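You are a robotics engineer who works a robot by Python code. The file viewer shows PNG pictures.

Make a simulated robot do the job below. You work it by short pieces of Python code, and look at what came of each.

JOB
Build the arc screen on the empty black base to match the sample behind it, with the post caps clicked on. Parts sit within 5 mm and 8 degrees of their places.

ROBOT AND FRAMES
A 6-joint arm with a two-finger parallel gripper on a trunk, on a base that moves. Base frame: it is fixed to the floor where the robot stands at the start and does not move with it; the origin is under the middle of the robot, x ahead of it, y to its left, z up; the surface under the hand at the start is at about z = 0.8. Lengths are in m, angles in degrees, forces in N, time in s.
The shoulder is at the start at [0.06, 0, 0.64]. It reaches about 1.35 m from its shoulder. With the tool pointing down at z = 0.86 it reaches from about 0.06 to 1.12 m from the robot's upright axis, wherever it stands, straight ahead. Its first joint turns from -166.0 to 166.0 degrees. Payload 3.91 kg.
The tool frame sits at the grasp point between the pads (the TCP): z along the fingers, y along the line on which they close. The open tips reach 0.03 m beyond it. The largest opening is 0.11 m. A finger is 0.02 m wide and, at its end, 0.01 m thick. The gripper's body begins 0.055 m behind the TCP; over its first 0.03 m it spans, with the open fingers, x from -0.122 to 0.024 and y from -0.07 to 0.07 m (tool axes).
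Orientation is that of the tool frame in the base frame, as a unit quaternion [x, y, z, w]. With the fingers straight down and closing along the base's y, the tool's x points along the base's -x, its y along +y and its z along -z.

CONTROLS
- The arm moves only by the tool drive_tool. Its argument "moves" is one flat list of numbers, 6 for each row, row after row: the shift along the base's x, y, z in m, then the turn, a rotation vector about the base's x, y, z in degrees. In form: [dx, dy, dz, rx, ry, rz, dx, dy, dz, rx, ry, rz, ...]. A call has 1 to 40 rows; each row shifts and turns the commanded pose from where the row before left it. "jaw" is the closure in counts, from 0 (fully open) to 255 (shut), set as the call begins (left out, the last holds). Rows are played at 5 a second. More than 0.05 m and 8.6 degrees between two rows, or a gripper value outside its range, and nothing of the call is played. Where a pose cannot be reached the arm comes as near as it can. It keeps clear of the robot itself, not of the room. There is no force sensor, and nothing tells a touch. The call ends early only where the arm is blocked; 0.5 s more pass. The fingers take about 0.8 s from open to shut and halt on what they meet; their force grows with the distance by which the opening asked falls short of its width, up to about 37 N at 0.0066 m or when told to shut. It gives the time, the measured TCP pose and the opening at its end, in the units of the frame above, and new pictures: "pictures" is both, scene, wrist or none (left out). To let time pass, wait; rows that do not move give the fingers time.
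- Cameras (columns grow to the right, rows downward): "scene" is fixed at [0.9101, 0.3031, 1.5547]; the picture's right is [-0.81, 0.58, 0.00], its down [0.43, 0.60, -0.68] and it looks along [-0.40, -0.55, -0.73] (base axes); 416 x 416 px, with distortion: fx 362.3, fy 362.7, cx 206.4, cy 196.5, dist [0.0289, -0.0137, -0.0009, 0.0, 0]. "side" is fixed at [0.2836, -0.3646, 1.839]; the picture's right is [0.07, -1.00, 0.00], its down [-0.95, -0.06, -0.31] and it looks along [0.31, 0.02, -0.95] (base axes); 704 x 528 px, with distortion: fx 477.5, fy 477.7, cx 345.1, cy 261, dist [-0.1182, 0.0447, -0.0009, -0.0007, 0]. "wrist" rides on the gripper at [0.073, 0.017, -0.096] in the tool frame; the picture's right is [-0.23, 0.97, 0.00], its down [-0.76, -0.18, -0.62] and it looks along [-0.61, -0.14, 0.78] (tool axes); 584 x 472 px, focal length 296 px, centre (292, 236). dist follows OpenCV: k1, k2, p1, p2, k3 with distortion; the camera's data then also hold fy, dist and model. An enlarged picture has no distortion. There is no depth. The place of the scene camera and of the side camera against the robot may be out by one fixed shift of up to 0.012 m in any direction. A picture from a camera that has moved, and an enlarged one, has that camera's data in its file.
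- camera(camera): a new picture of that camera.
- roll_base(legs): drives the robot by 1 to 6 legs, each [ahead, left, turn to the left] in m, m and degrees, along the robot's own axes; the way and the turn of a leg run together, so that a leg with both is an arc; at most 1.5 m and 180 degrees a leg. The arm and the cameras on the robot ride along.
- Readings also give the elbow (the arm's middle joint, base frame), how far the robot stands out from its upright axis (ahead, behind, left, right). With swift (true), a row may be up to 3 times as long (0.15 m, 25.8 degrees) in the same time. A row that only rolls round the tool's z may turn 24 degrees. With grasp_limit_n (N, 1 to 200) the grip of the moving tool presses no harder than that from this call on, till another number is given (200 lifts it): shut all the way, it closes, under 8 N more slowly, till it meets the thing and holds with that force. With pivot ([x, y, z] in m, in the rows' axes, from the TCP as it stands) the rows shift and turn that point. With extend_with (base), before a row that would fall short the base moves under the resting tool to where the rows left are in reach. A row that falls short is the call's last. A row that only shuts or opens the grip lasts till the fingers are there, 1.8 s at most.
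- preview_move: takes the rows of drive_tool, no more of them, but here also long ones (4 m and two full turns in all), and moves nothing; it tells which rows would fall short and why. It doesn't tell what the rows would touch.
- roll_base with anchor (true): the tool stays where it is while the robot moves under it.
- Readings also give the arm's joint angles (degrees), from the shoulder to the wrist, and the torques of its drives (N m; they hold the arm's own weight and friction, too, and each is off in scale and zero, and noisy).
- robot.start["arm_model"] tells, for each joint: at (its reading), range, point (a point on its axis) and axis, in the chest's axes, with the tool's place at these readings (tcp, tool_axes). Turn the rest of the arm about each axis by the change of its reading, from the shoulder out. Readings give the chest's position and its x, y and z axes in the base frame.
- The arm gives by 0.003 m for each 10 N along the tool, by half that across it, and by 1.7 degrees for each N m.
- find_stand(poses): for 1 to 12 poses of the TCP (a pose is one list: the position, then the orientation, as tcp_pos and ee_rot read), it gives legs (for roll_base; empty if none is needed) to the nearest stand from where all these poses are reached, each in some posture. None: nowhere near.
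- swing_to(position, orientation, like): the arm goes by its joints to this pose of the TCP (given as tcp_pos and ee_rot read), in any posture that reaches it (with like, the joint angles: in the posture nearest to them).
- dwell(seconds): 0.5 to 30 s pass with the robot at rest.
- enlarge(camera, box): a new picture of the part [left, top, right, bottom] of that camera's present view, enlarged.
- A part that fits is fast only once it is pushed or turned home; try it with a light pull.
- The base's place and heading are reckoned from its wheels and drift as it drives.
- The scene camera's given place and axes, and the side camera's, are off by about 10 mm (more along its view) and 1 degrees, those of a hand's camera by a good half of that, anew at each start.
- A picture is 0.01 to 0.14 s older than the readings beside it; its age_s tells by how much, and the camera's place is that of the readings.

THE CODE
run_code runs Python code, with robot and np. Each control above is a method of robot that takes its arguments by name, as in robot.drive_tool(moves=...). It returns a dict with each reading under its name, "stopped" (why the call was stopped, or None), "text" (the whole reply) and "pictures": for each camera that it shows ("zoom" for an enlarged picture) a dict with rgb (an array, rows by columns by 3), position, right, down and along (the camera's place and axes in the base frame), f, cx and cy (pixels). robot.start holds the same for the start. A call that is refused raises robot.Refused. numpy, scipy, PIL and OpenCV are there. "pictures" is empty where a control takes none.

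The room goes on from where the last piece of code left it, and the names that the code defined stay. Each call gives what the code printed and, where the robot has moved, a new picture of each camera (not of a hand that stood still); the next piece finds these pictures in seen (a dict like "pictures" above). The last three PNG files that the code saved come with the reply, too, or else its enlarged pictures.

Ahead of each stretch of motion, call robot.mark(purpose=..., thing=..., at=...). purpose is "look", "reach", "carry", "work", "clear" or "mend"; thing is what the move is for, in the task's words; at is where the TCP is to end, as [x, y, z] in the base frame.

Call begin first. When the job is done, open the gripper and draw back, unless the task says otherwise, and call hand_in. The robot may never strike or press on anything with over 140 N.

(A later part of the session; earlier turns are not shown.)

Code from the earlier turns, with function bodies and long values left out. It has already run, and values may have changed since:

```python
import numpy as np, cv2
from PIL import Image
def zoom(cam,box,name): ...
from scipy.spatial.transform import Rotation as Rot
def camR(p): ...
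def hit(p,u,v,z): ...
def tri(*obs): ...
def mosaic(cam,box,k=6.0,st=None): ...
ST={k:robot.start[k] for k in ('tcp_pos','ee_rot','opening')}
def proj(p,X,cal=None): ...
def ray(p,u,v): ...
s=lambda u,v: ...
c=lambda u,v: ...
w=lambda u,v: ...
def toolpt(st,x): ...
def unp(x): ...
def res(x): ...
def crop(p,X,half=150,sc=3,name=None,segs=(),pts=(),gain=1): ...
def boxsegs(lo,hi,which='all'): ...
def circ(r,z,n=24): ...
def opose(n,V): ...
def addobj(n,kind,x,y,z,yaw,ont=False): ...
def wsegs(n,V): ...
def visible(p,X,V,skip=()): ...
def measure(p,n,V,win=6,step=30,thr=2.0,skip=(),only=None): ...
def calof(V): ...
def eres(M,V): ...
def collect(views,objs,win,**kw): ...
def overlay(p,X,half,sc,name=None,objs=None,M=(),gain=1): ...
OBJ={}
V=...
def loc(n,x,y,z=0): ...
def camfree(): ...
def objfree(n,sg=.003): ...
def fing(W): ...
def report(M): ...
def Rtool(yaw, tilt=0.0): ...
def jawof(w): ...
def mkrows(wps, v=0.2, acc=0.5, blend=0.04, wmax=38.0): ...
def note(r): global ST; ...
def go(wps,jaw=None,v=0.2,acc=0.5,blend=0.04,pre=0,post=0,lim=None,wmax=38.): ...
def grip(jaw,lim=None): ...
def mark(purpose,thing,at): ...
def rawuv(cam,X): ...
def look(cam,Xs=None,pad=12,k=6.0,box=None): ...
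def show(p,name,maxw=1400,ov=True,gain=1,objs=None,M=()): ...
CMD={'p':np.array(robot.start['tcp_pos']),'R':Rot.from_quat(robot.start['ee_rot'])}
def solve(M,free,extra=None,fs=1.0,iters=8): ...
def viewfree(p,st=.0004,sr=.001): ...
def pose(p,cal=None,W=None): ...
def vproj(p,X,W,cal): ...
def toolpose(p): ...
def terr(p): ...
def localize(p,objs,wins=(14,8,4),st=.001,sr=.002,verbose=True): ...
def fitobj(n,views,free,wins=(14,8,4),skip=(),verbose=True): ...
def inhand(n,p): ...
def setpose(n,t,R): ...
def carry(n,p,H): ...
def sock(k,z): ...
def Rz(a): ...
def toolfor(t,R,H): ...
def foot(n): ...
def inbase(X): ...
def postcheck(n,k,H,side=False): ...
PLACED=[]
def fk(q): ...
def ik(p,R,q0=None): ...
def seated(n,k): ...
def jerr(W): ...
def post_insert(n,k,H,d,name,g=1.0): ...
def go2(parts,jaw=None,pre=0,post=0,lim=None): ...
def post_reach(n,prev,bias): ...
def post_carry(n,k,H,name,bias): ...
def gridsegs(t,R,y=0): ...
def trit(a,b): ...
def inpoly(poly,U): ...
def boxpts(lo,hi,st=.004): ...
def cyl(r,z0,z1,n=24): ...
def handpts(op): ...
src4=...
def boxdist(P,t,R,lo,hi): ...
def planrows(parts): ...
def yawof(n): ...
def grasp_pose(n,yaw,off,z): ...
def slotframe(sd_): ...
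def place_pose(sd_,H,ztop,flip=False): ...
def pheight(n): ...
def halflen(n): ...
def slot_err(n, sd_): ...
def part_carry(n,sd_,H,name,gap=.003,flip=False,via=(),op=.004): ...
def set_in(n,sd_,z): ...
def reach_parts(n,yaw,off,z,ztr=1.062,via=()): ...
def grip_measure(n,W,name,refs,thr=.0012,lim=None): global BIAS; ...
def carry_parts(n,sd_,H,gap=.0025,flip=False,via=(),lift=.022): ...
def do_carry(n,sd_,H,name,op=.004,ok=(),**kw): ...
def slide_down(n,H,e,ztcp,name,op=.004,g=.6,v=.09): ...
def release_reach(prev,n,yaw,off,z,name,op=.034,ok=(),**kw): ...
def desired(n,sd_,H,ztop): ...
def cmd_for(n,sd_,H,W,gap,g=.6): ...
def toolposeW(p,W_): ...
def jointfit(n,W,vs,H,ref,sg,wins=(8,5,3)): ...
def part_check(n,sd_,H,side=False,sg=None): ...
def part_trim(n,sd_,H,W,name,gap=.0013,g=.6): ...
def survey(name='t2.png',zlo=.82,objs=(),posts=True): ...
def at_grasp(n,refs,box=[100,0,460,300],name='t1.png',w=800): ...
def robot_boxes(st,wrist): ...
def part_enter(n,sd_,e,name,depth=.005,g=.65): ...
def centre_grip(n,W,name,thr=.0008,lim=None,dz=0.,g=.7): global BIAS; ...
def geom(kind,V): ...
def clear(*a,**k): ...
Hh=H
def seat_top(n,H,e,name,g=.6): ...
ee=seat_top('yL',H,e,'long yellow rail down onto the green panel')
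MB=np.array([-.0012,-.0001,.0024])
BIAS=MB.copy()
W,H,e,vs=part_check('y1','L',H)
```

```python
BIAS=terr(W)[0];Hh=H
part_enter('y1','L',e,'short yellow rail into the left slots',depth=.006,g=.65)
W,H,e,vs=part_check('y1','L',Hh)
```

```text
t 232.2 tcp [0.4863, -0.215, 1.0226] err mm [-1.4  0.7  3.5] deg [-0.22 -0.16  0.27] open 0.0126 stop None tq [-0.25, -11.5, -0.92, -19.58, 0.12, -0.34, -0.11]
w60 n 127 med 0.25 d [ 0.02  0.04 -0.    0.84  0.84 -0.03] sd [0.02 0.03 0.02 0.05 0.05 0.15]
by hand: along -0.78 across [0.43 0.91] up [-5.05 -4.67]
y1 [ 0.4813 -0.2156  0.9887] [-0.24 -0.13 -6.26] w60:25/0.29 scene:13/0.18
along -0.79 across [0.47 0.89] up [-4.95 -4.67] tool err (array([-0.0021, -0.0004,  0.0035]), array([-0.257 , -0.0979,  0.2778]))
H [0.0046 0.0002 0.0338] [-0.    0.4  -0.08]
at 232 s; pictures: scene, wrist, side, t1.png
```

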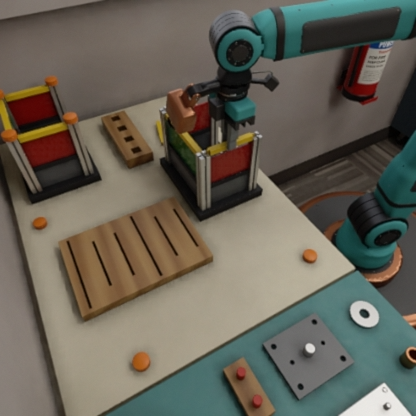

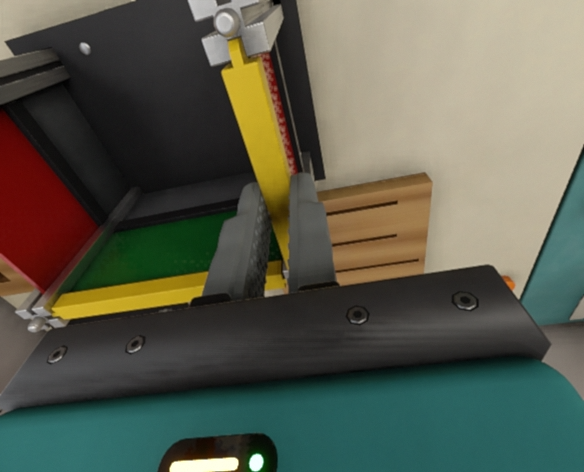

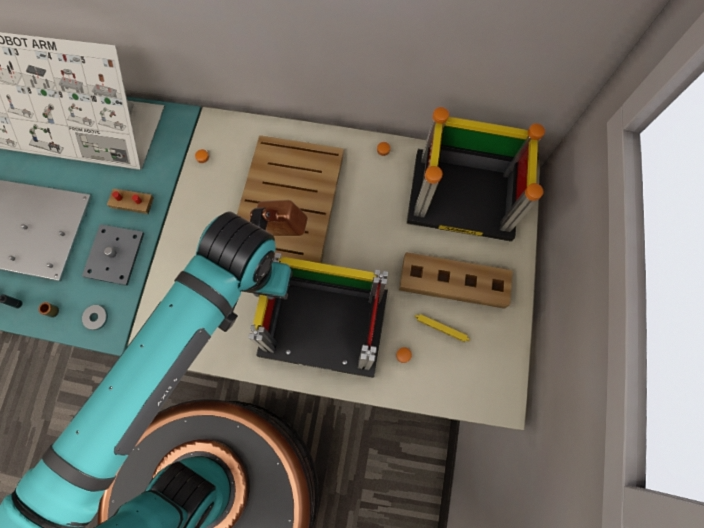

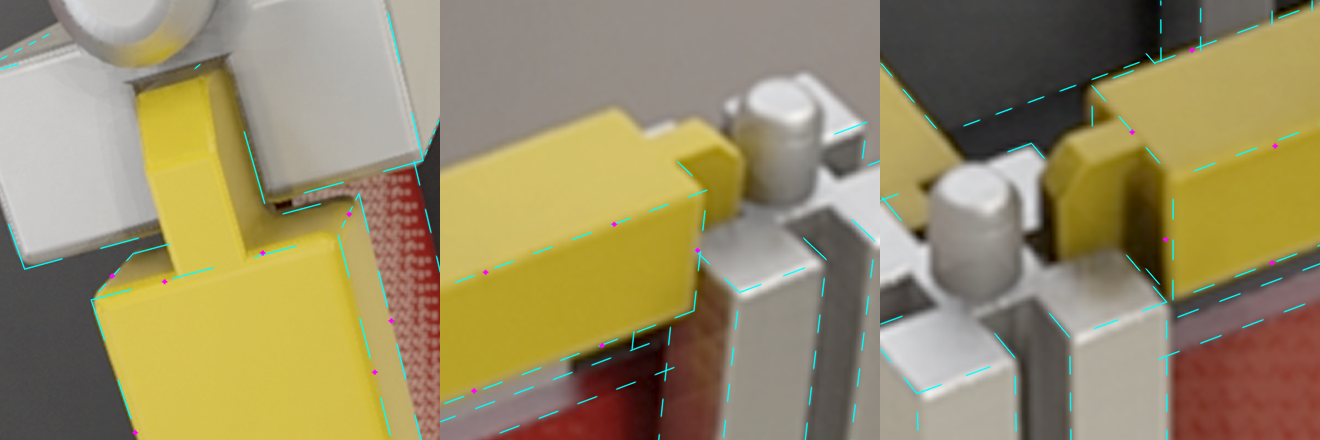

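```python
BIAS=terr(W)[0]
ee=seat_top('y1',H,e,'short yellow rail down onto the left red panel');assert ee[2]<.0035
set_in('y1','L',.9775)
BIAS=np.array([-.0015,0,.0023])
for yw in(yawof('y2'),yawof('y2')-180):
    parts,g=reach_parts('y2',yw,.003,.8333);clear(parts,.036,thr=.04)
```

```text
t 233.3 tcp [0.4867, -0.2152, 1.0106] err mm [-1.4  1.   2.3] deg [-0.21 -0.05  0.27] open 0.0126 stop None tq [0.18, -11.3, -0.5, -18.18, 0.05, -0.25, -0.2]
dev [ 0.6  1.4 -1.2]
rows 20 end q [  54.   13.   99.   -0.   67. -122.] close: {'finger-table': (3.0, 19), 'finger-y1': (10.4, 0), 'finger-y2': (11.1, 18), 'finger-r2': (16.1, 0), 'copper-p4': (19.4, 16), 'copper-qrack': (24.8, 19), 'copper-k1': (26.9, 19), 'copper-r1': (28.0, 19), 'arm-p3': (30.1, 19), 'finger-qrack': (32.0, 19), 'copper-g2': (32.6, 19), 'finger-p4': (34.2, 8), 'copper-G': (39.2, 16), 'copper-yL': (39.8, 16)}
rows 24 end q [54. 14. 99. -0. 68. 58.] close: {'finger-table': (3.0, 23), 'finger-y1': (10.4, 0), 'finger-y2': (11.1, 22), 'finger-r2': (16.1, 0), 'arm-p3': (31.9, 23), 'finger-p4': (32.3, 10), 'finger-qrack': (33.6, 23)}
at 233 s; pictures: scene, wrist, side
```

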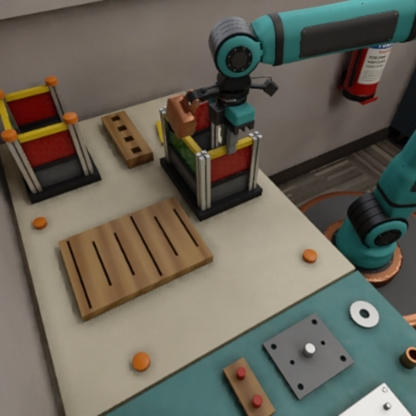

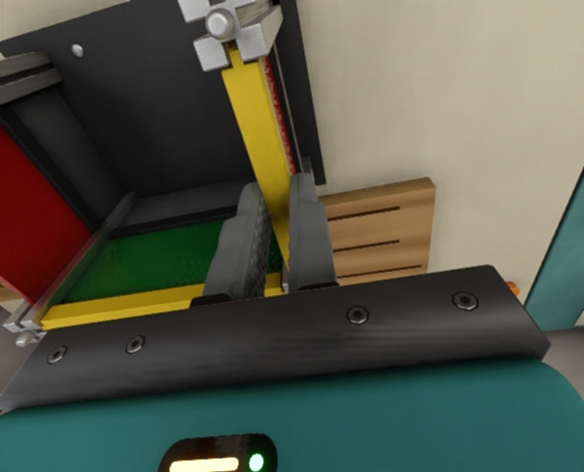

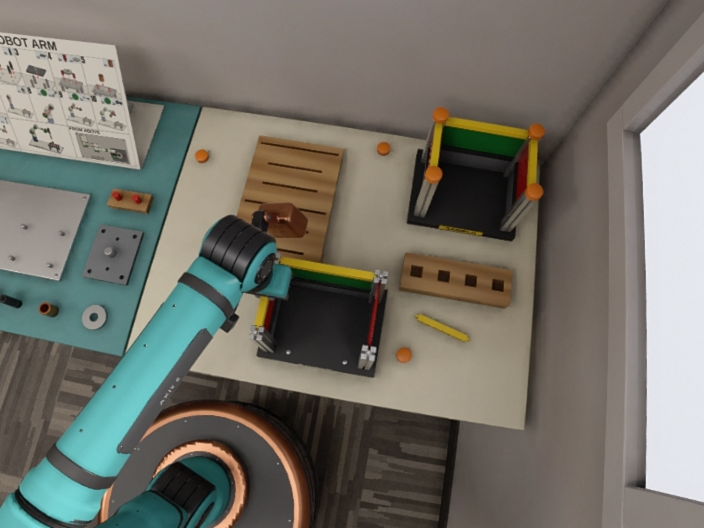

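```python
release_reach('short yellow rail','y2',yawof('y2'),.003,.8333,'second short yellow rail',op=.036)
W=at_grasp('y2',['qrack','base','cD'],box=[60,0,520,300])
```

```text
rows 20 end q [  54.   13.   99.   -0.   67. -122.] close: {'finger-table': (3.0, 19), 'finger-y1': (10.4, 0), 'finger-y2': (11.1, 18), 'finger-r2': (16.1, 0), 'copper-p4': (19.4, 16)}
t 233.9 tcp [0.4869, -0.2149, 1.0104] err mm [-1.2  1.3  2.1] deg [-0.45 -0.26  0.38] open 0.0358 stop None tq [1.39, -12.49, -1.02, -18.57, 0.16, -0.26, -0.19]
t 238.5 tcp [0.4783, -0.5722, 0.8342] err mm [-1.  -3.3  3.2] deg [ 0.16 -0.44  0.02] open 0.0358 stop None tq [0.88, -31.16, -0.63, -18.04, 0.19, -0.15, -0.25]
w61 n 81 med 0.37 d [ 0.1   0.1   0.07 -0.21  1.22  0.78] sd [0.08 0.07 0.03 0.05 0.08 0.08]
tool err (array([-0.001 , -0.0017,  0.0035]), array([ 0.1771, -0.3647, -0.0288])) in hand [0.0018 0.0012 0.0342]
at 239 s; pictures: scene, wrist, side, t1.png
```

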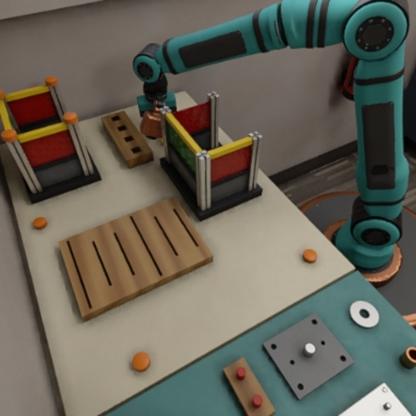

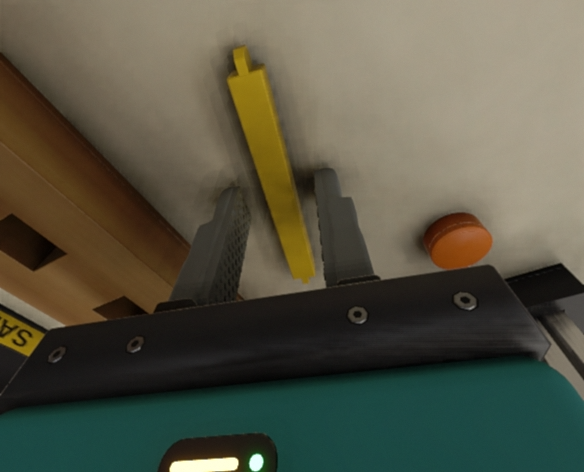

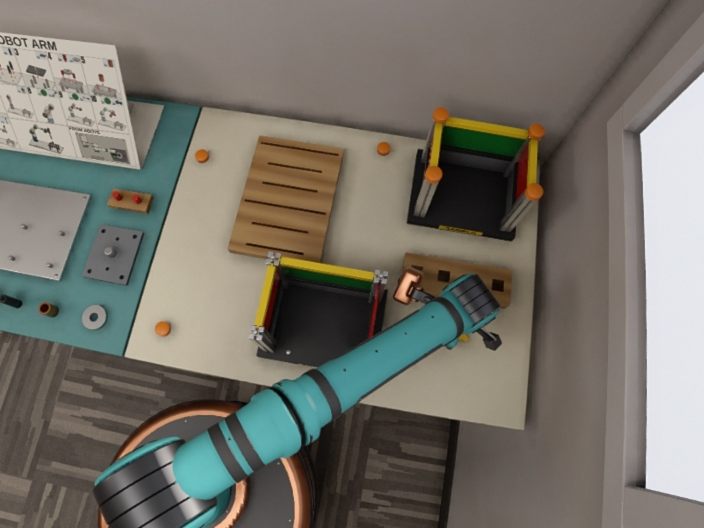

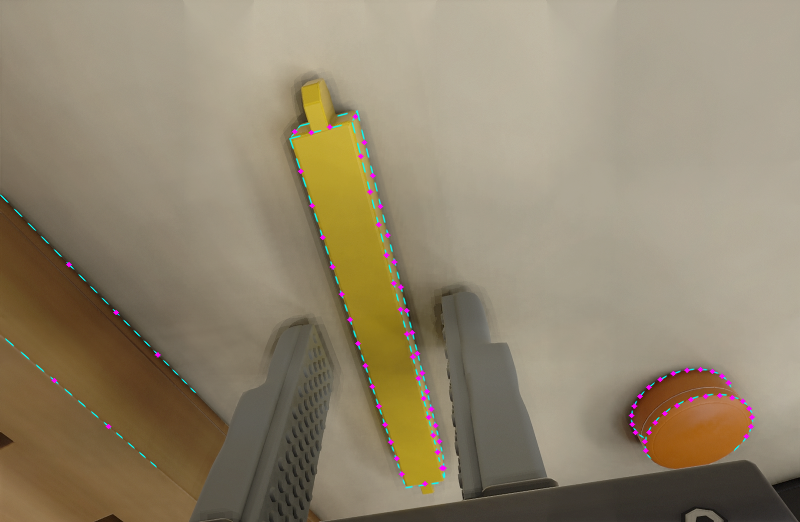

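```python
tA,RA=toolpose(W);qA=ik(tA,RA)
def armframe(p,R,q=None):
    q=ik(p,R,q);w=p-R.apply([0,0,.205]);Q=Rot.from_rotvec(np.array([0,0,-1.])*np.radians(q[0]));a=np.radians(q[1]+q[2]+ (2.51-87.64+0) )
    # forearm direction (from wrist back toward the elbow), pitch axis, and their cross product
    pit=np.radians(q[1]+q[2]-87.64)-np.arcsin(.0438);f=Q.apply([np.cos(pit),0,-np.sin(pit)]);y=Q.apply([0,1.,0]);return w,-f,y,np.cross(f,y),q
wA,bA,yA,uA,_=armframe(tA,RA)
Ca=look('scene',[wA+[0,0,.07],wA-[0,0,.1],wA+bA*.25,wA-bA*.07],pad=10);Sa=look('side',[wA+yA*.08,wA-yA*.08,wA+bA*.25,wA-bA*.07],pad=10)
def ring(c_,a,b,r): 
    t=np.linspace(0,2*np.pi,25);P=c_+r*(np.cos(t)[:,None]*a+np.sin(t)[:,None]*b);return [(P[i],P[i+1]) for i in range(24)]
sg=sum([ring(wA+bA*s_,yA,uA,.04) for s_ in(.05,.1,.15,.2,.25)],[])+sum([ring(wA+yA*s_,bA,uA,.04) for s_ in(-.04,0,.04)],[])+[(wA-yA*.08,wA+yA*.08,(255,0,0))]
a=crop(Ca,wA+bA*.09,(350,260),1.3,None,segs=sg);b=crop(Sa,wA+bA*.09,(650,480),.704,None,segs=sg);Image.fromarray(np.hstack([a[:675],b[:675]])).save('t1.png')
```

```text
at 239 s; pictures: t1.png
```

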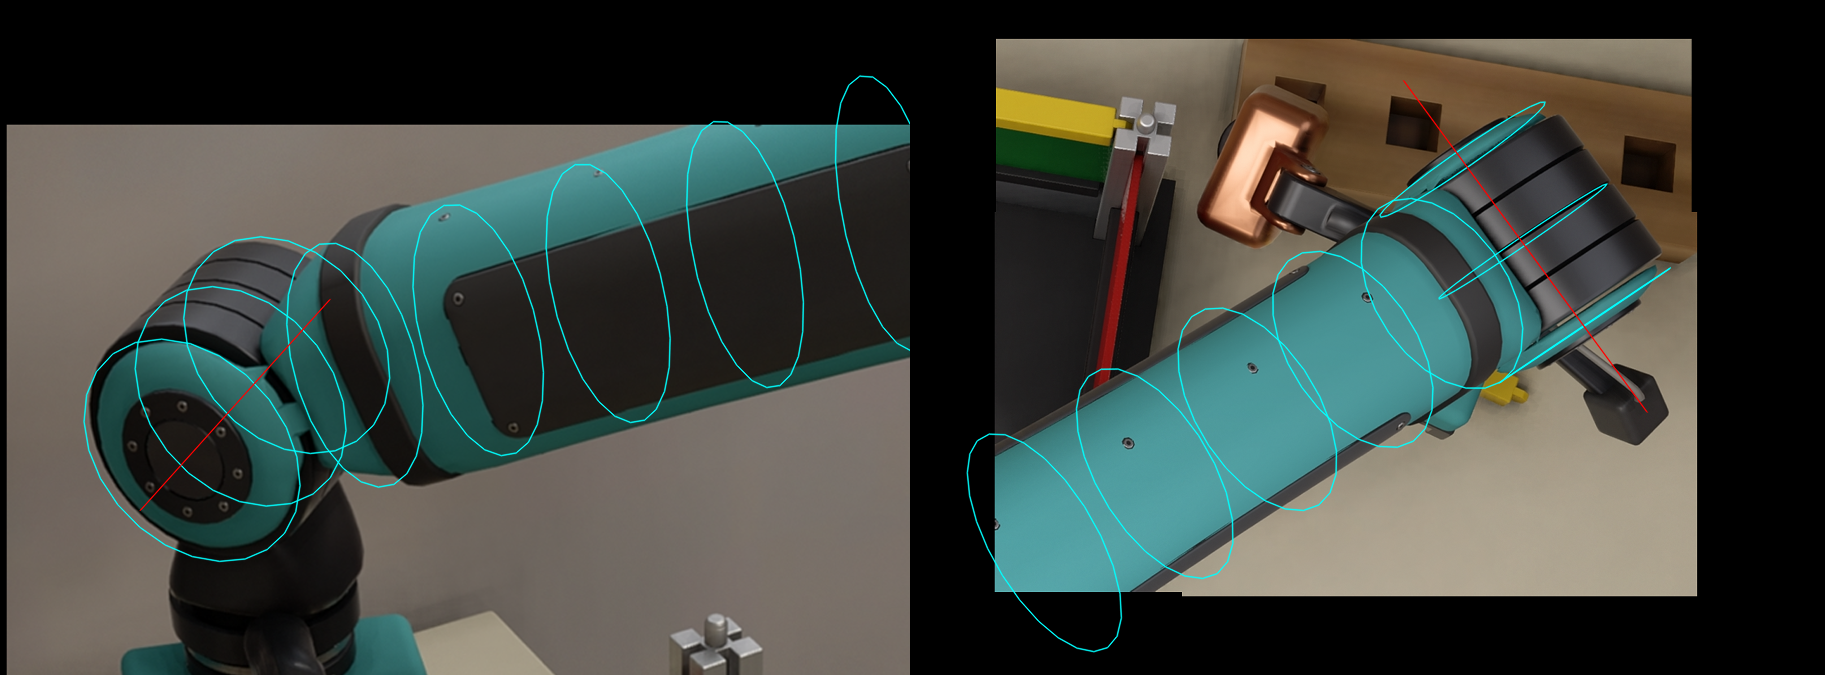

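```python
_hp0=handpts
def handpts(op):
    Hp=_hp0(op);Hp['wrist']=cyl(.042,-.17,-.095);return Hp
ARMP=np.vstack([boxpts([.03,-.042,-.042],[.4,.042,.042],.006),cyl(.042,-.052,.052)[:,[0,2,1]]])
s4=src4.replace("Pw['arm']=e+np.linspace(0,1,60)[:,None]*(w-e)","w_,b_,y_,u_,_=armframe(p,R,q);Pw['arm']=w_+ARMP@np.array([b_,y_,u_])").replace("rad=.06 if k=='arm' else 0","rad=0").replace("def clear(","def _clear0(").replace("BIAS=np.zeros(3)","").replace("YM=-.001","")
exec(s4)
H=centre_grip('y2',W,'second short yellow rail',thr=.003);print(H[0],(Rtool(0)*H[1]).as_rotvec(degrees=True))
MB=np.array([-.0012,-.0005,.0026]);BIAS=MB.copy()
do_carry('y2','R',H,'second short yellow rail to the right posts',op=.014,lift=.03)
W,H,e,vs=part_check('y2','R',H)
```

```text
t 239.1 tcp [0.4773, -0.5717, 0.8349] err mm [-2.  -2.8  3.9] deg [ 0.26 -0.38 -0.14] open 0.0129 stop None tq [0.31, -31.47, -0.83, -17.77, 0.28, 0.01, -0.06]
[0.0018 0.     0.0342] [0.    0.299 0.   ]
rows 23 end q [ 46.  -2.  97.   0.  85. -40.] close: {'held-table': (1.7, 0), 'held-p4': (2.7, 20), 'held-p3': (2.7, 22), 'finger-table': (5.8, 0), 'held-yL': (9.3, 22), 'held-r1': (19.0, 22), 'copper-p4': (19.7, 2)}
t 244.4 tcp [0.461, -0.415, 1.03] err mm [-1.5 -0.6  2.4] deg [ 0.01 -0.16  0.13] open 0.0129 stop None tq [0.18, -21.11, -1.09, -19.02, 0.23, -0.19, -0.15]
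w62 n 99 med 0.53 d [-0.03  0.06  0.04  0.29 -0.6   0.9 ] sd [0.04 0.04 0.05 0.05 0.1  0.14]
by hand: along 0.00 across [-0.89 -0.52] up [1.91 1.98]
y2 [ 0.4598 -0.4154  0.995 ] [-0.06 -0.07 -6.29] w62:20/0.24 scene:15/0.47
along 0.23 across [-0.82 -0.48] up [1.41 1.56] tool err (array([-0.0013, -0.0012,  0.002 ]), array([-0.0412, -0.0251,  0.1625]))
H [0.0016 0.0001 0.0346] [-0.03  0.26 -0.01]
at 244 s; pictures: scene, wrist, side, t1.png
```

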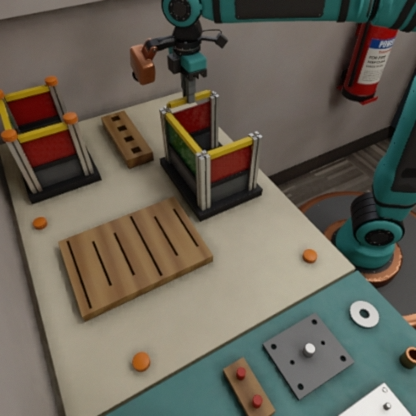

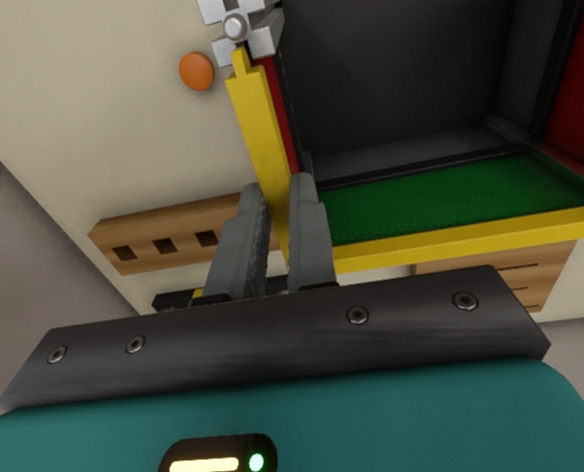

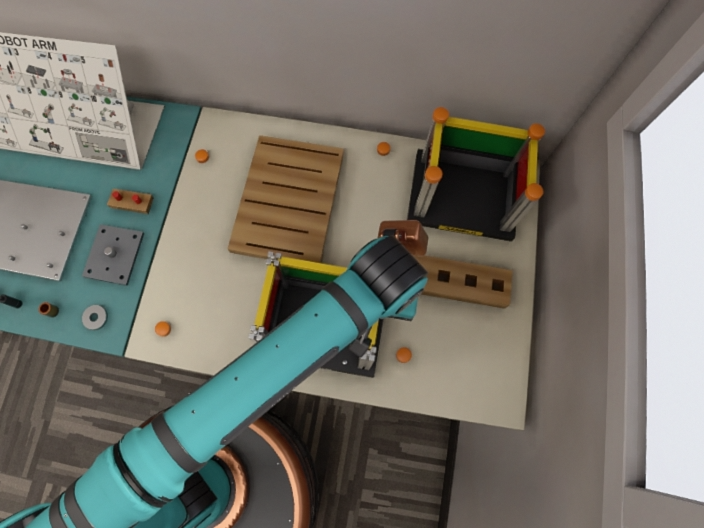

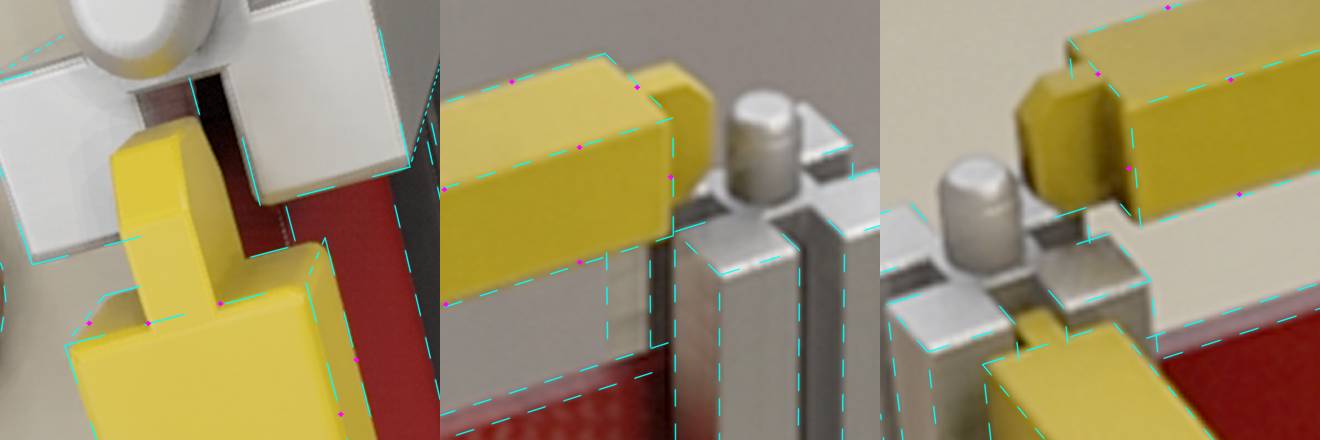

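```python
BIAS=terr(W)[0];Hh=H
part_enter('y2','R',e,'second short yellow rail into the right slots',depth=.006,g=.65)
W,H,e,vs=part_check('y2','R',Hh)
```

```text
t 245.8 tcp [0.4613, -0.414, 1.0246] err mm [-1.1 -0.   4.5] deg [-0.11 -0.15  0.13] open 0.0129 stop None tq [-0.01, -20.3, -1.27, -18.17, 0.29, -0.21, -0.33]
w63 n 93 med 0.57 d [ 0.09  0.11  0.08  0.27 -0.16  0.15] sd [0.04 0.04 0.05 0.05 0.1  0.13]
by hand: along 0.09 across [0.27 0.71] up [-4.51 -4.33]
y2 [ 0.4598 -0.4142  0.9892] [-0.04 -0.09 -6.24] w63:20/0.18 scene:15/0.49
along 0.07 across [0.28 0.72] up [-4.38 -4.2 ] tool err (array([-0.0012, -0.0005,  0.0036]), array([-0.0037, -0.0419,  0.2022]))
H [0.0016 0.0001 0.0345] [-0.04  0.26 -0.  ]
at 246 s; pictures: scene, wrist, side, t1.png
```

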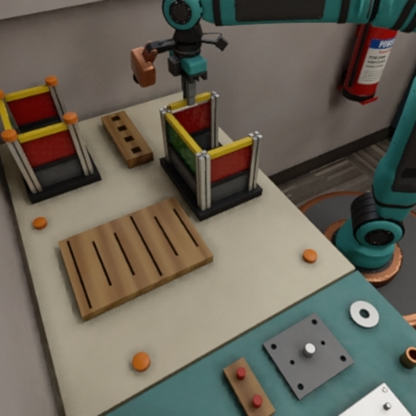

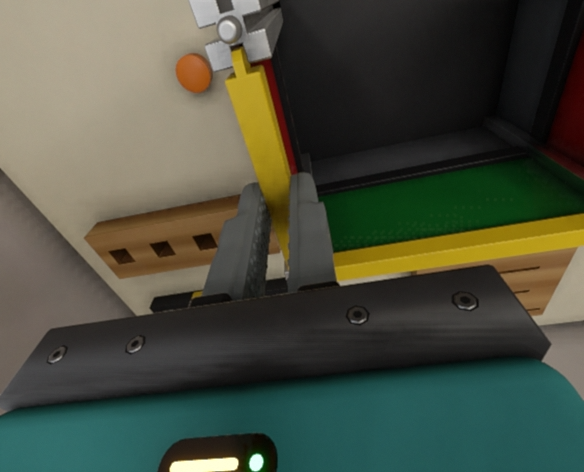

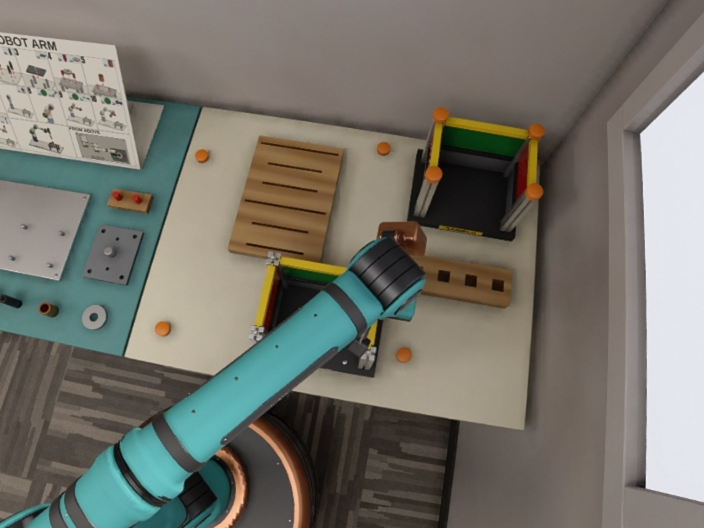

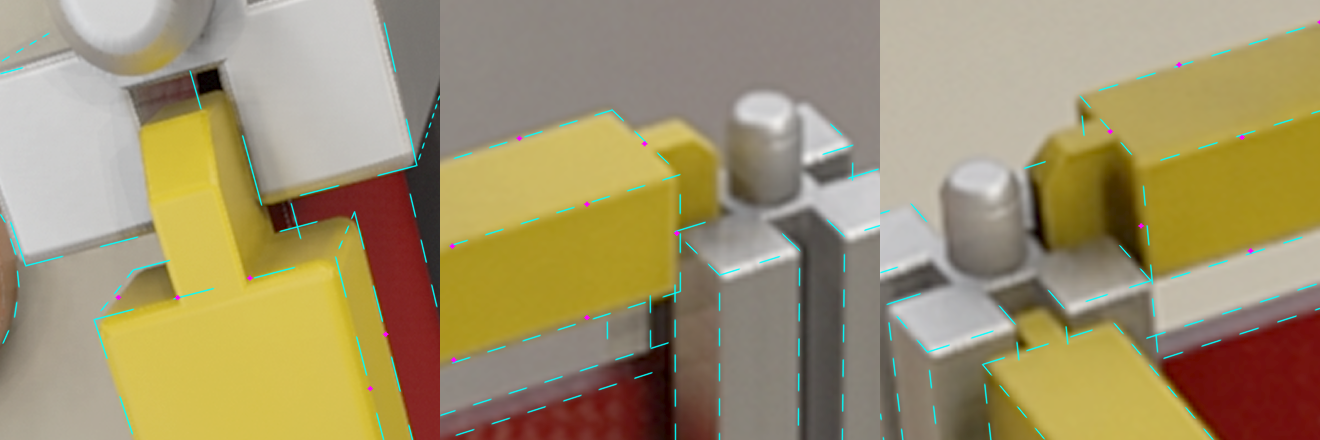

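```python
BIAS=terr(W)[0]*[1,1,0]+[0,0,.003]
ee=seat_top('y2',H,e,'second short yellow rail down onto the right red panel');assert ee[2]<.0035
set_in('y2','R',.9775)
BIAS=np.array([-.0012,-.0008,.003])
def cap_pose(n,yaw,tilt=0.,h=.0025):
    # the pads' lowest corner is h above the table; the cap's centre lies on the finger axis
    R=Rtool(yaw,tilt);c_=opose(n,V)[0];a=np.radians(abs(tilt));zt_=h+.0095*np.sin(a)
    back=(.008-zt_)/np.cos(a) if a else 0
    tip=c_+[0,0,zt_]+(R.apply([0,0,1])*[1,1,0])*back
    return tip-R.apply([0,0,.03]),R
def poseclear(p,R,op,skip=(),thr=.04):
    Rm=R.as_matrix();Pw={k:v@Rm.T+p for k,v in handpts(op).items()};w_,b_,y_,u_,q=armframe(p,R);Pw['arm']=w_+ARMP@np.array([b_,y_,u_]);out={}
    for k,P in Pw.items():
        if k!='finger': out[(k,'table')]=P[:,2].min()-V['zt']
        for n in OBJ:
            if n in skip: continue
            t,Ro=opose(n,V)
            if np.linalg.norm(t[:2]-p[:2])>.4: continue
            out[(k,n)]=min(boxdist(P,t,Ro,lo,hi).min() for lo,hi in geom(OBJ[n],V)[0])
    return [('%s-%s'%k,round(float(v*1e3),1)) for k,v in sorted(out.items(),key=lambda x:x[1])[:4]],q.round(0)
for yw,tl in((-6.5,0),(-20,0),(-35,0),(-50,0),(5,0),(-6.5,10),(-6.5,-10),(-35,10),(-35,-10),(-50,-10),(-50,10)):
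    print(yw,tl,*poseclear(*cap_pose('cD',yw,tl),.048,skip=['cD']))
```

```text
t 247.0 tcp [0.4598, -0.4139, 1.012] err mm [-2.5  0.4  2.5] deg [ 0.01 -0.16  0.13] open 0.0129 stop None tq [-0.66, -20.79, -1.11, -18.58, 0.14, -0.31, -0.09]
dev [-1.3  0.9 -0.5]
-6.5 0 [('body-p3', 12.7), ('finger-base', 16.1), ('body-k1', 16.9), ('arm-p3', 21.2)] [ 54.   4. 111.  -0.  65. -48.]
-20 0 [('body-k1', 12.9), ('body-p3', 13.5), ('finger-base', 14.8), ('body-r1', 18.3)] [ 54.   4. 111.  -0.  65. -34.]
-35 0 [('camera-p3', 2.3), ('body-k1', 12.4), ('finger-base', 16.0), ('body-r1', 17.7)] [ 54.   4. 111.  -0.  65. -19.]
-50 0 [('camera-p3', -4.0), ('camera-r1', 2.1), ('camera-y2', 15.5), ('body-k1', 16.0)] [ 54.   4. 111.  -0.  65.  -4.]
5 0 [('body-k1', 13.4), ('finger-base', 14.9), ('body-p3', 15.5), ('body-r1', 18.7)] [ 54.   4. 111.  -0.  65. -59.]
-6.5 10 [('copper-qrack', 14.5), ('finger-base', 16.0), ('body-p3', 16.8), ('body-k1', 17.0)] [ 52.   7. 108.  -7.  72. -42.]
-6.5 -10 [('body-p3', 12.7), ('arm-p3', 15.1), ('finger-base', 16.0), ('body-k1', 16.9)] [ 57.   2. 114.   9.  58. -55.]
-35 10 [('camera-p3', 2.3), ('finger-base', 18.8), ('camera-y2', 18.8), ('camera-r1', 19.1)] [ 53.   8. 107.  -3.  75. -17.]
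-35 -10 [('body-k1', 4.9), ('body-p3', 5.6), ('body-r1', 7.4), ('arm-p3', 7.7)] [ 56.   1. 115.   4.  55. -23.]
-50 -10 [('camera-p3', -4.0), ('wrist-p3', 4.1), ('body-k1', 5.0), ('camera-r1', 5.6)] [ 55.   0. 115.   1.  54.  -5.]
-50 10 [('camera-p3', -3.6), ('camera-r1', 1.5), ('camera-y2', 3.8), ('finger-base', 22.9)] [ 54.   8. 107.  -1.  75.  -4.]
at 247 s; pictures: scene, wrist, side
```

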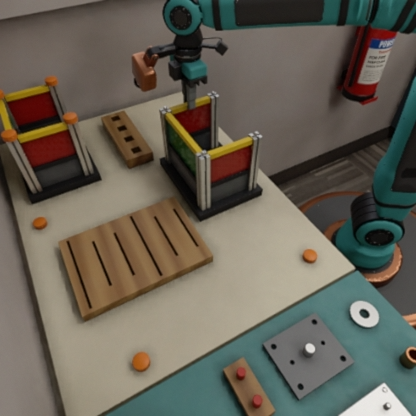

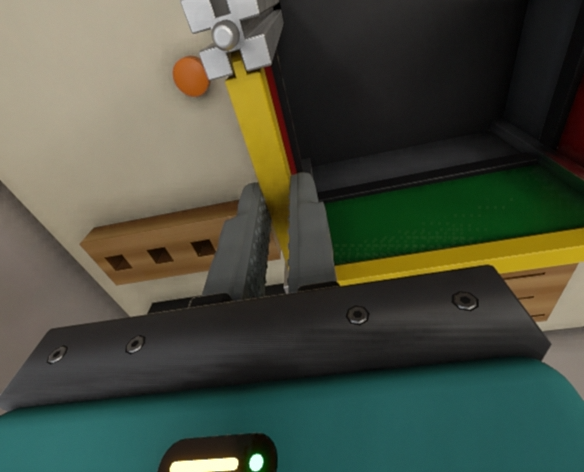

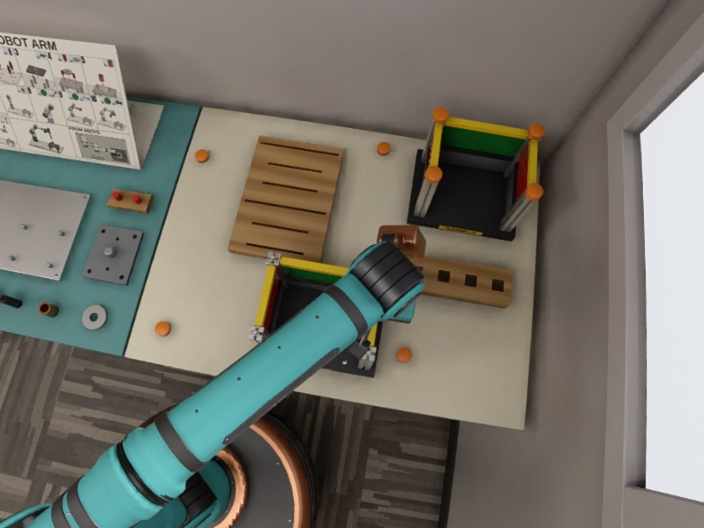

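```python
def cap_reach(prev,n,yaw,op=.048,ztr=1.06,via=(),opened=False):
    g,R=cap_pose(n,yaw);g=g-BIAS;z=max(ztr-BIAS[2],CMD['p'][2]+.03)
    parts=[([(np.r_[CMD['p'][:2],z],None,.02)]+list(via)+[(np.r_[g[:2],z],R,.03),(g,R)],dict(v=.2,acc=.33))]
    out=clear(parts,op);bad={k:v for k,v in out.items() if v[0]<.0045 and k!=('finger','table')}
    if bad: raise RuntimeError(str(bad))
    if not opened: mark('clear',prev,np.r_[CMD['p'][:2],z]);grip(jawof(op))
    mark('reach','post cap',g+BIAS);go2(parts,post=2)
BIAS=np.array([-.0015,-.0007,.003])
cap_reach('second short yellow rail','cD',-4.)
W=at_grasp('cD',['base','qrack'],box=[100,0,520,300],w=1100)
```

```text
rows 12 end q [ 54.   4. 111.  -0.  65. -50.] close: {'finger-table': (2.5, 11), 'finger-cD': (9.1, 10), 'body-p3': (13.5, 8), 'finger-base': (15.7, 11), 'body-k1': (16.1, 11), 'body-y2': (16.6, 7), 'finger-y2': (17.0, 0)}
t 247.5 tcp [0.4603, -0.4153, 1.0141] err mm [-2.  -1.   4.6] deg [-0.24 -0.49  0.13] open 0.0479 stop None tq [0.15, -20.31, -0.76, -18.93, 0.22, -0.27, -0.19]
t 250.4 tcp [0.4122, -0.4901, 0.8318] err mm [-2.8 -0.3  2. ] deg [-0.36 -0.33 -0.01] open 0.0479 stop None tq [-0.39, -25.16, -0.43, -16.91, 0.23, -0.29, -0.22]
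w64 n 54 med 0.68 d [-0.07 -0.09  0.24  1.04  0.91  0.88] sd [0.1  0.09 0.05 0.07 0.05 0.1 ]
tool err (array([-0.0031, -0.0009,  0.0022]), array([-0.3723, -0.3724,  0.3193])) in hand [-0.0014  0.0005  0.0318]
at 250 s; pictures: scene, wrist, side, t1.png
```

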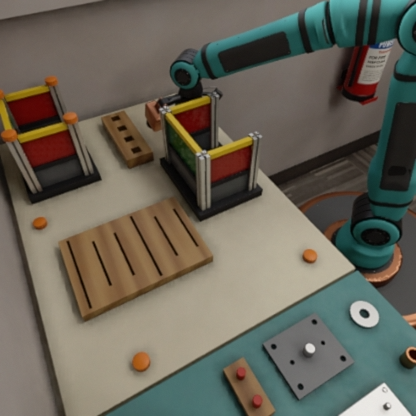

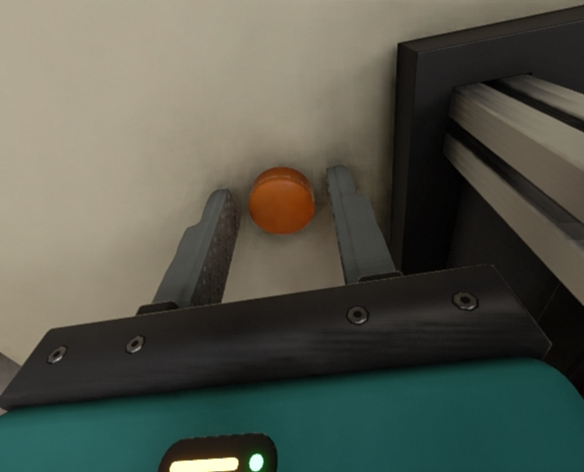

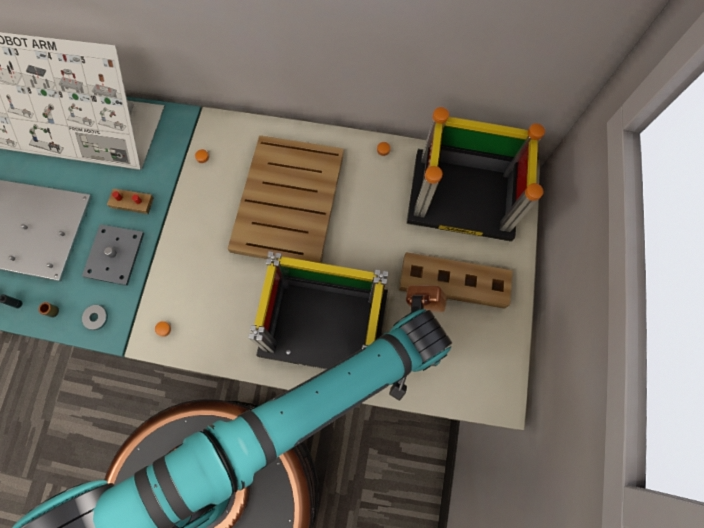

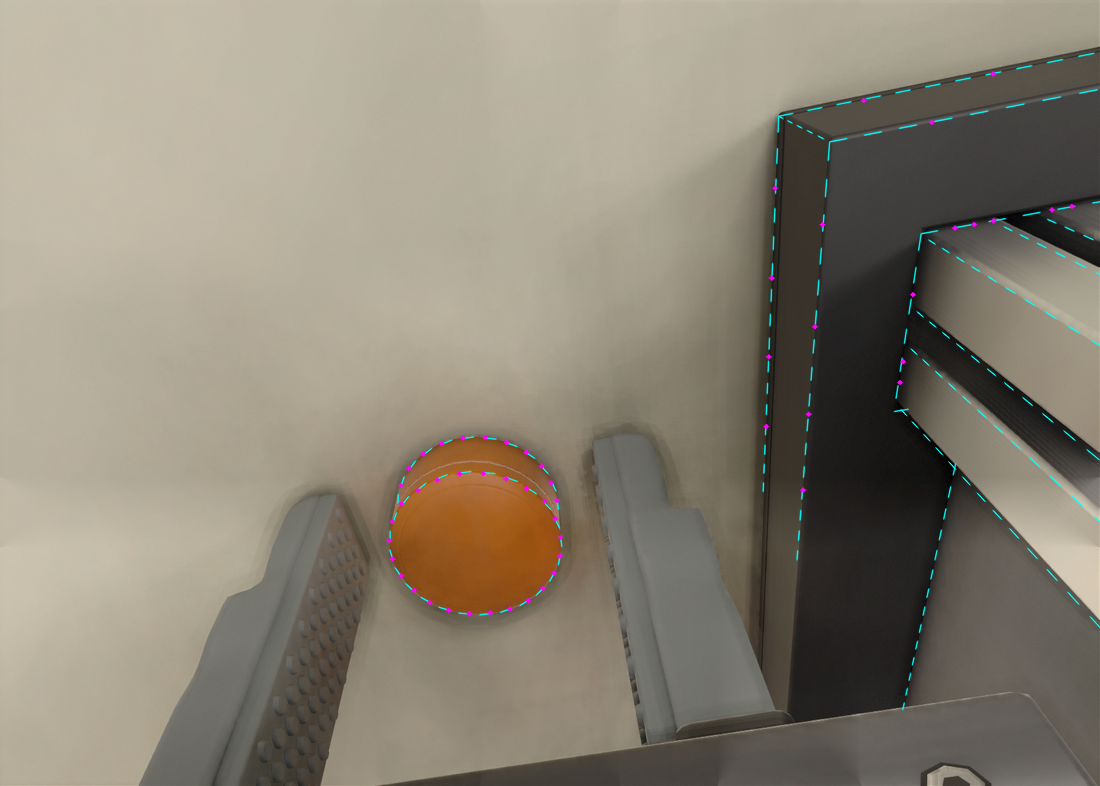

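```python
def cap_grip(n,W):
    h=inhand(n,W)[0].copy();t,R=toolpose(W);h[1]=0;grip(255);return h,R.inv()*Rot.from_matrix(opose(n,V)[1])
def cap_carry(n,pn,H,yaw,name,gap=.003,via=()):
    Rt=Rtool(yaw);top=opose(pn,V)[0];tp=np.r_[top[:2],1.0035+gap]-Rt.apply(H[0])-BIAS;zc=tp[2]+.025
    parts=[([(np.r_[CMD['p'][:2],zc],None,.02)]+list(via)+[(np.r_[tp[:2],zc],Rt,.014),(tp+[0,0,.008],Rt)],dict(v=.2,acc=.4)),([(tp,Rt)],dict(v=.015,acc=.06))]
    out=clear(parts,.032,held=(n,H));bad={k:v for k,v in out.items() if v[0]<.004 and k not in(('finger','table'),('held','table'),('held',pn))}
    if bad: raise RuntimeError(str(bad))
    mark('carry',name,tp+BIAS);go2(parts,post=3)
def cap_check(n,pn,H,side=False,half=55):
    W=look('wrist',box=[130,0,450,300],k=4);carry(n,W,H)
    ref=['base','prack','qrack']+[o for o in PLACED if o!=n]
    localize(W,ref,wins=(14,8),verbose=False);localize(W,ref,wins=(5,4));carry(n,W,H);top=opose(pn,V)[0]
    print('by hand',((opose(n,V)[0]-top)*1e3).round(2))
    vs=[W,look('scene',[top-[0,0,.03],top+[0,0,.04]],pad=12)]
    if side: vs.append(look('side',[top,top+[0,0,.03]],pad=12))
    M=jointfit(n,W,vs,H,ref,np.array([.001,.0003,.001,.01,.02,.001]));d=opose(n,V)[0]-top
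    H2=inhand(n,W);print('cap-post top mm',(d*1e3).round(2),'H',H2[0],'tool err',terr(W))
    Image.fromarray(np.hstack([overlay(p,top+[0,0,.012],h,500/2/h,M=M,gain=1.3) for p,h in zip(vs,(240,half,half*1.5))])).save('t1.png')
    return W,H2,d,vs
H=cap_grip('cD',W);print(H[0])
BIAS=np.array([-.002,-.0006,.0028])
cap_carry('cD','p3',H,-4.,'post cap to the near right post')
W,H,d,vs=cap_check('cD','p3',H)
```

```text
t 251.4 tcp [0.4125, -0.4901, 0.8321] err mm [-2.5 -0.3  2.3] deg [-0.13 -0.34  0.1 ] open 0.0306 stop None tq [0.53, -23.61, -0.62, -17.33, 0.24, -0.28, -0.28]
[-0.0014  0.      0.0318]
rows 15 end q [ 51.  -7. 101.  -0.  86. -47.] close: {'held-table': (2.9, 0), 'held-p3': (3.3, 14), 'finger-table': (4.8, 0), 'finger-p3': (12.9, 14), 'body-p3': (13.4, 3), 'held-y2': (15.3, 14), 'body-k1': (16.1, 0), 'body-y2': (16.5, 2), 'finger-y2': (19.6, 14)}
t 255.1 tcp [0.3891, -0.405, 1.0384] err mm [-1.9  1.2  2.9] deg [-0.13 -0.34  0.1 ] open 0.0306 stop None tq [-0.05, -15.89, -0.29, -18.83, 0.16, -0.2, -0.1]
w65 n 162 med 0.41 d [-0.08  0.06 -0.04  0.34 -0.95 -0.84] sd [0.02 0.03 0.02 0.1  0.05 0.14]
by hand [ 1.24  0.47 12.71]
cD [ 0.3908 -0.4062  1.0061] [ 0.19  1.22 -0.28] w65:25/0.53 scene:6/0.48
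cap-post top mm [ 0.46  0.76 12.87] H [-0.0006  0.0002  0.0316] tool err (array([-0.0008, -0.    ,  0.0022]), array([-0.184 , -0.1924,  0.0453]))
at 255 s; pictures: scene, wrist, side, t1.png
```

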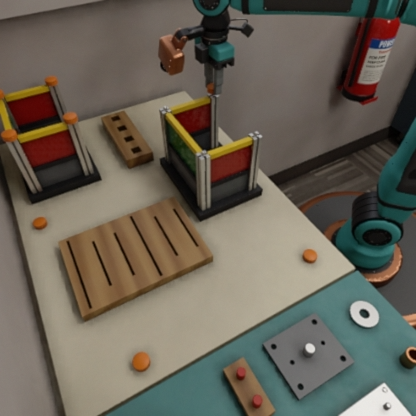

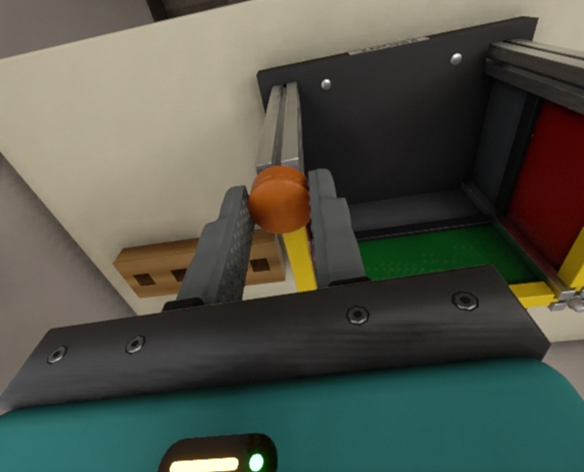

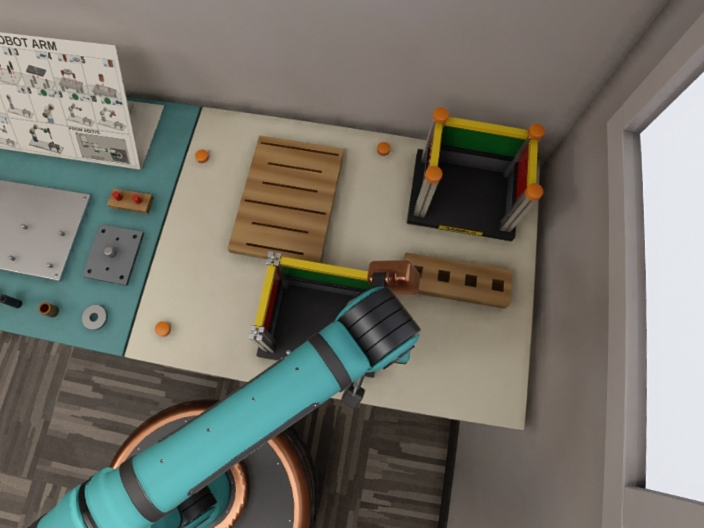

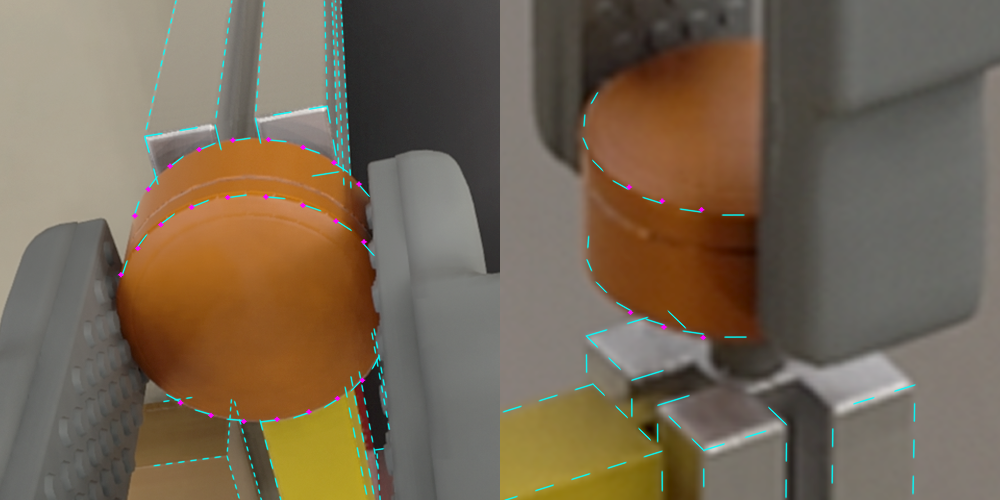

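```python
BIAS=terr(W)[0];Hh=H;tq0=np.array(ST['tq'])
a=CMD['p']-d*[.65,.65,0];zs=CMD['p'][2]-d[2]
mark('carry','post cap onto the near right pin',np.r_[a[:2],zs]+BIAS)
r=go([(a,None,.0004),(np.r_[a[:2],zs+.0015],None)],v=.015,acc=.06,post=1)
W,H,d,vs=cap_check('cD','p3',Hh)
```

```text
t 256.6 tcp [0.3881, -0.4066, 1.0269] err mm [-2.6  0.1  2.8] deg [-0.24 -0.34  0.1 ] open 0.0306 stop None tq [0.04, -14.28, -0.94, -17.1, 0.33, -0.32, -0.22]
w66 n 152 med 0.36 d [ 0.01 -0.01  0.05 -0.36 -1.63 -0.95] sd [0.02 0.05 0.02 0.18 0.06 0.18]
by hand [-0.03 -0.21  2.43]
cD [ 0.3904 -0.4071  0.9953] [ 0.34  1.38 -0.23] w66:23/0.31 scene:6/0.67
cap-post top mm [ 0.07 -0.22  2.09] H [-0.0007  0.0002  0.0319] tool err (array([-0.0011, -0.0005,  0.0031]), array([-0.2198, -0.1834,  0.0879]))
at 257 s; pictures: scene, wrist, side, t1.png
```

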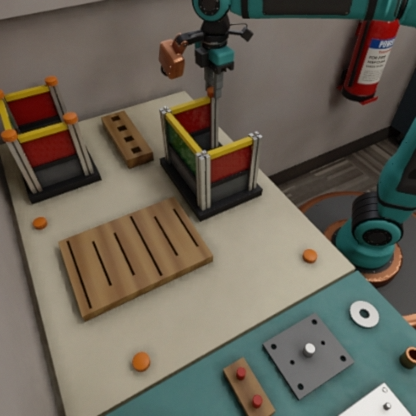

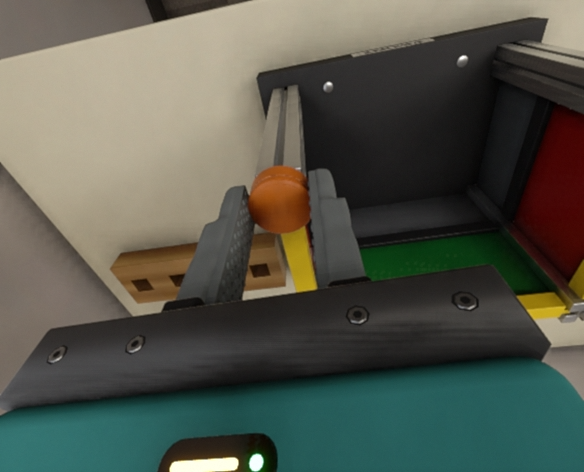

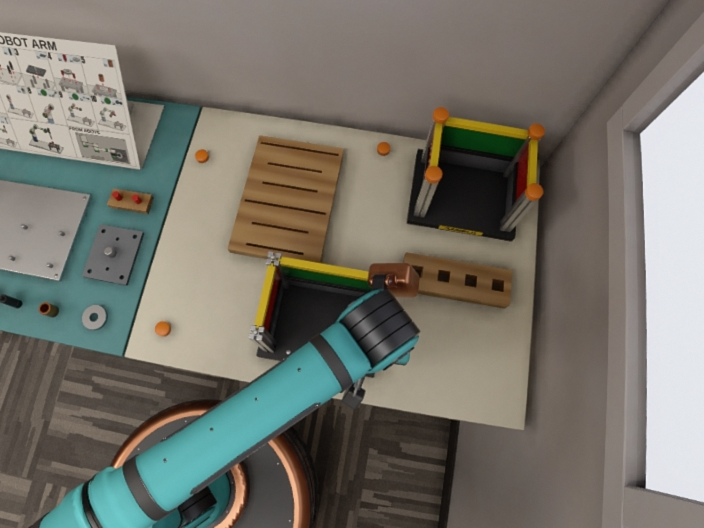

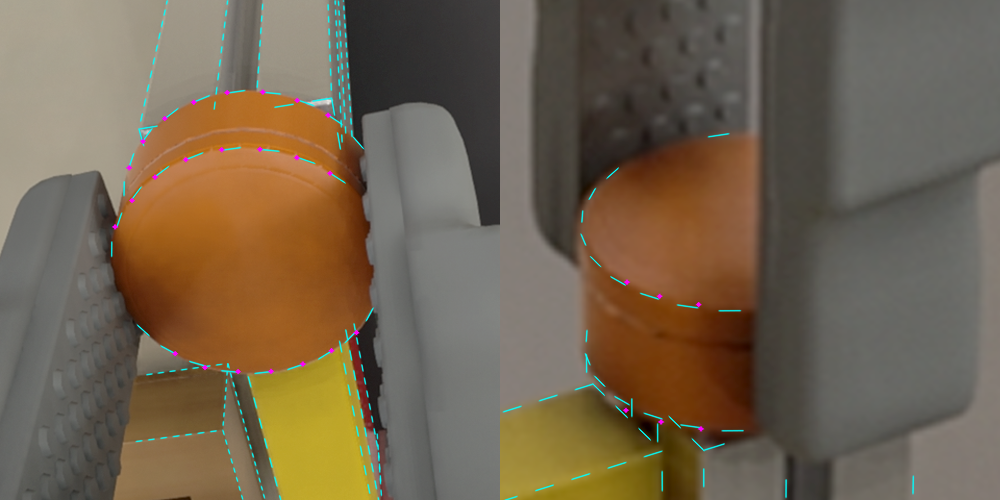

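```python
tp=CMD['p']-[0,0,d[2]+.0075]
mark('work','press the near right cap home',tp+BIAS+[0,0,.0075])
r=go([(tp,None)],v=.015,acc=.06,post=2)
W,H,d,vs=cap_check('cD','p3',Hh)
```

```text
t 258.1 tcp [0.3893, -0.4061, 1.0254] err mm [-1.4  0.6 10.9] deg [-0.24 -0.34  0.1 ] open 0.0306 stop None tq [0.34, -6.23, -0.92, -7.85, 0.32, -0.61, -0.16]
w67 n 157 med 0.47 d [ 0.    0.09 -0.06 -1.18  0.43  0.95] sd [0.02 0.05 0.02 0.18 0.06 0.18]
by hand [ 0.45 -0.24  1.32]
cD [ 0.3908 -0.4071  0.9945] [ 0.31  1.41 -0.29] w67:24/0.40 scene:6/0.67
cap-post top mm [ 0.42 -0.2   1.27] H [-0.0006  0.0003  0.0316] tool err (array([-0.0006, -0.0005,  0.0116]), array([-0.2501, -0.1452,  0.0383]))
at 258 s; pictures: scene, wrist, side, t1.png
```

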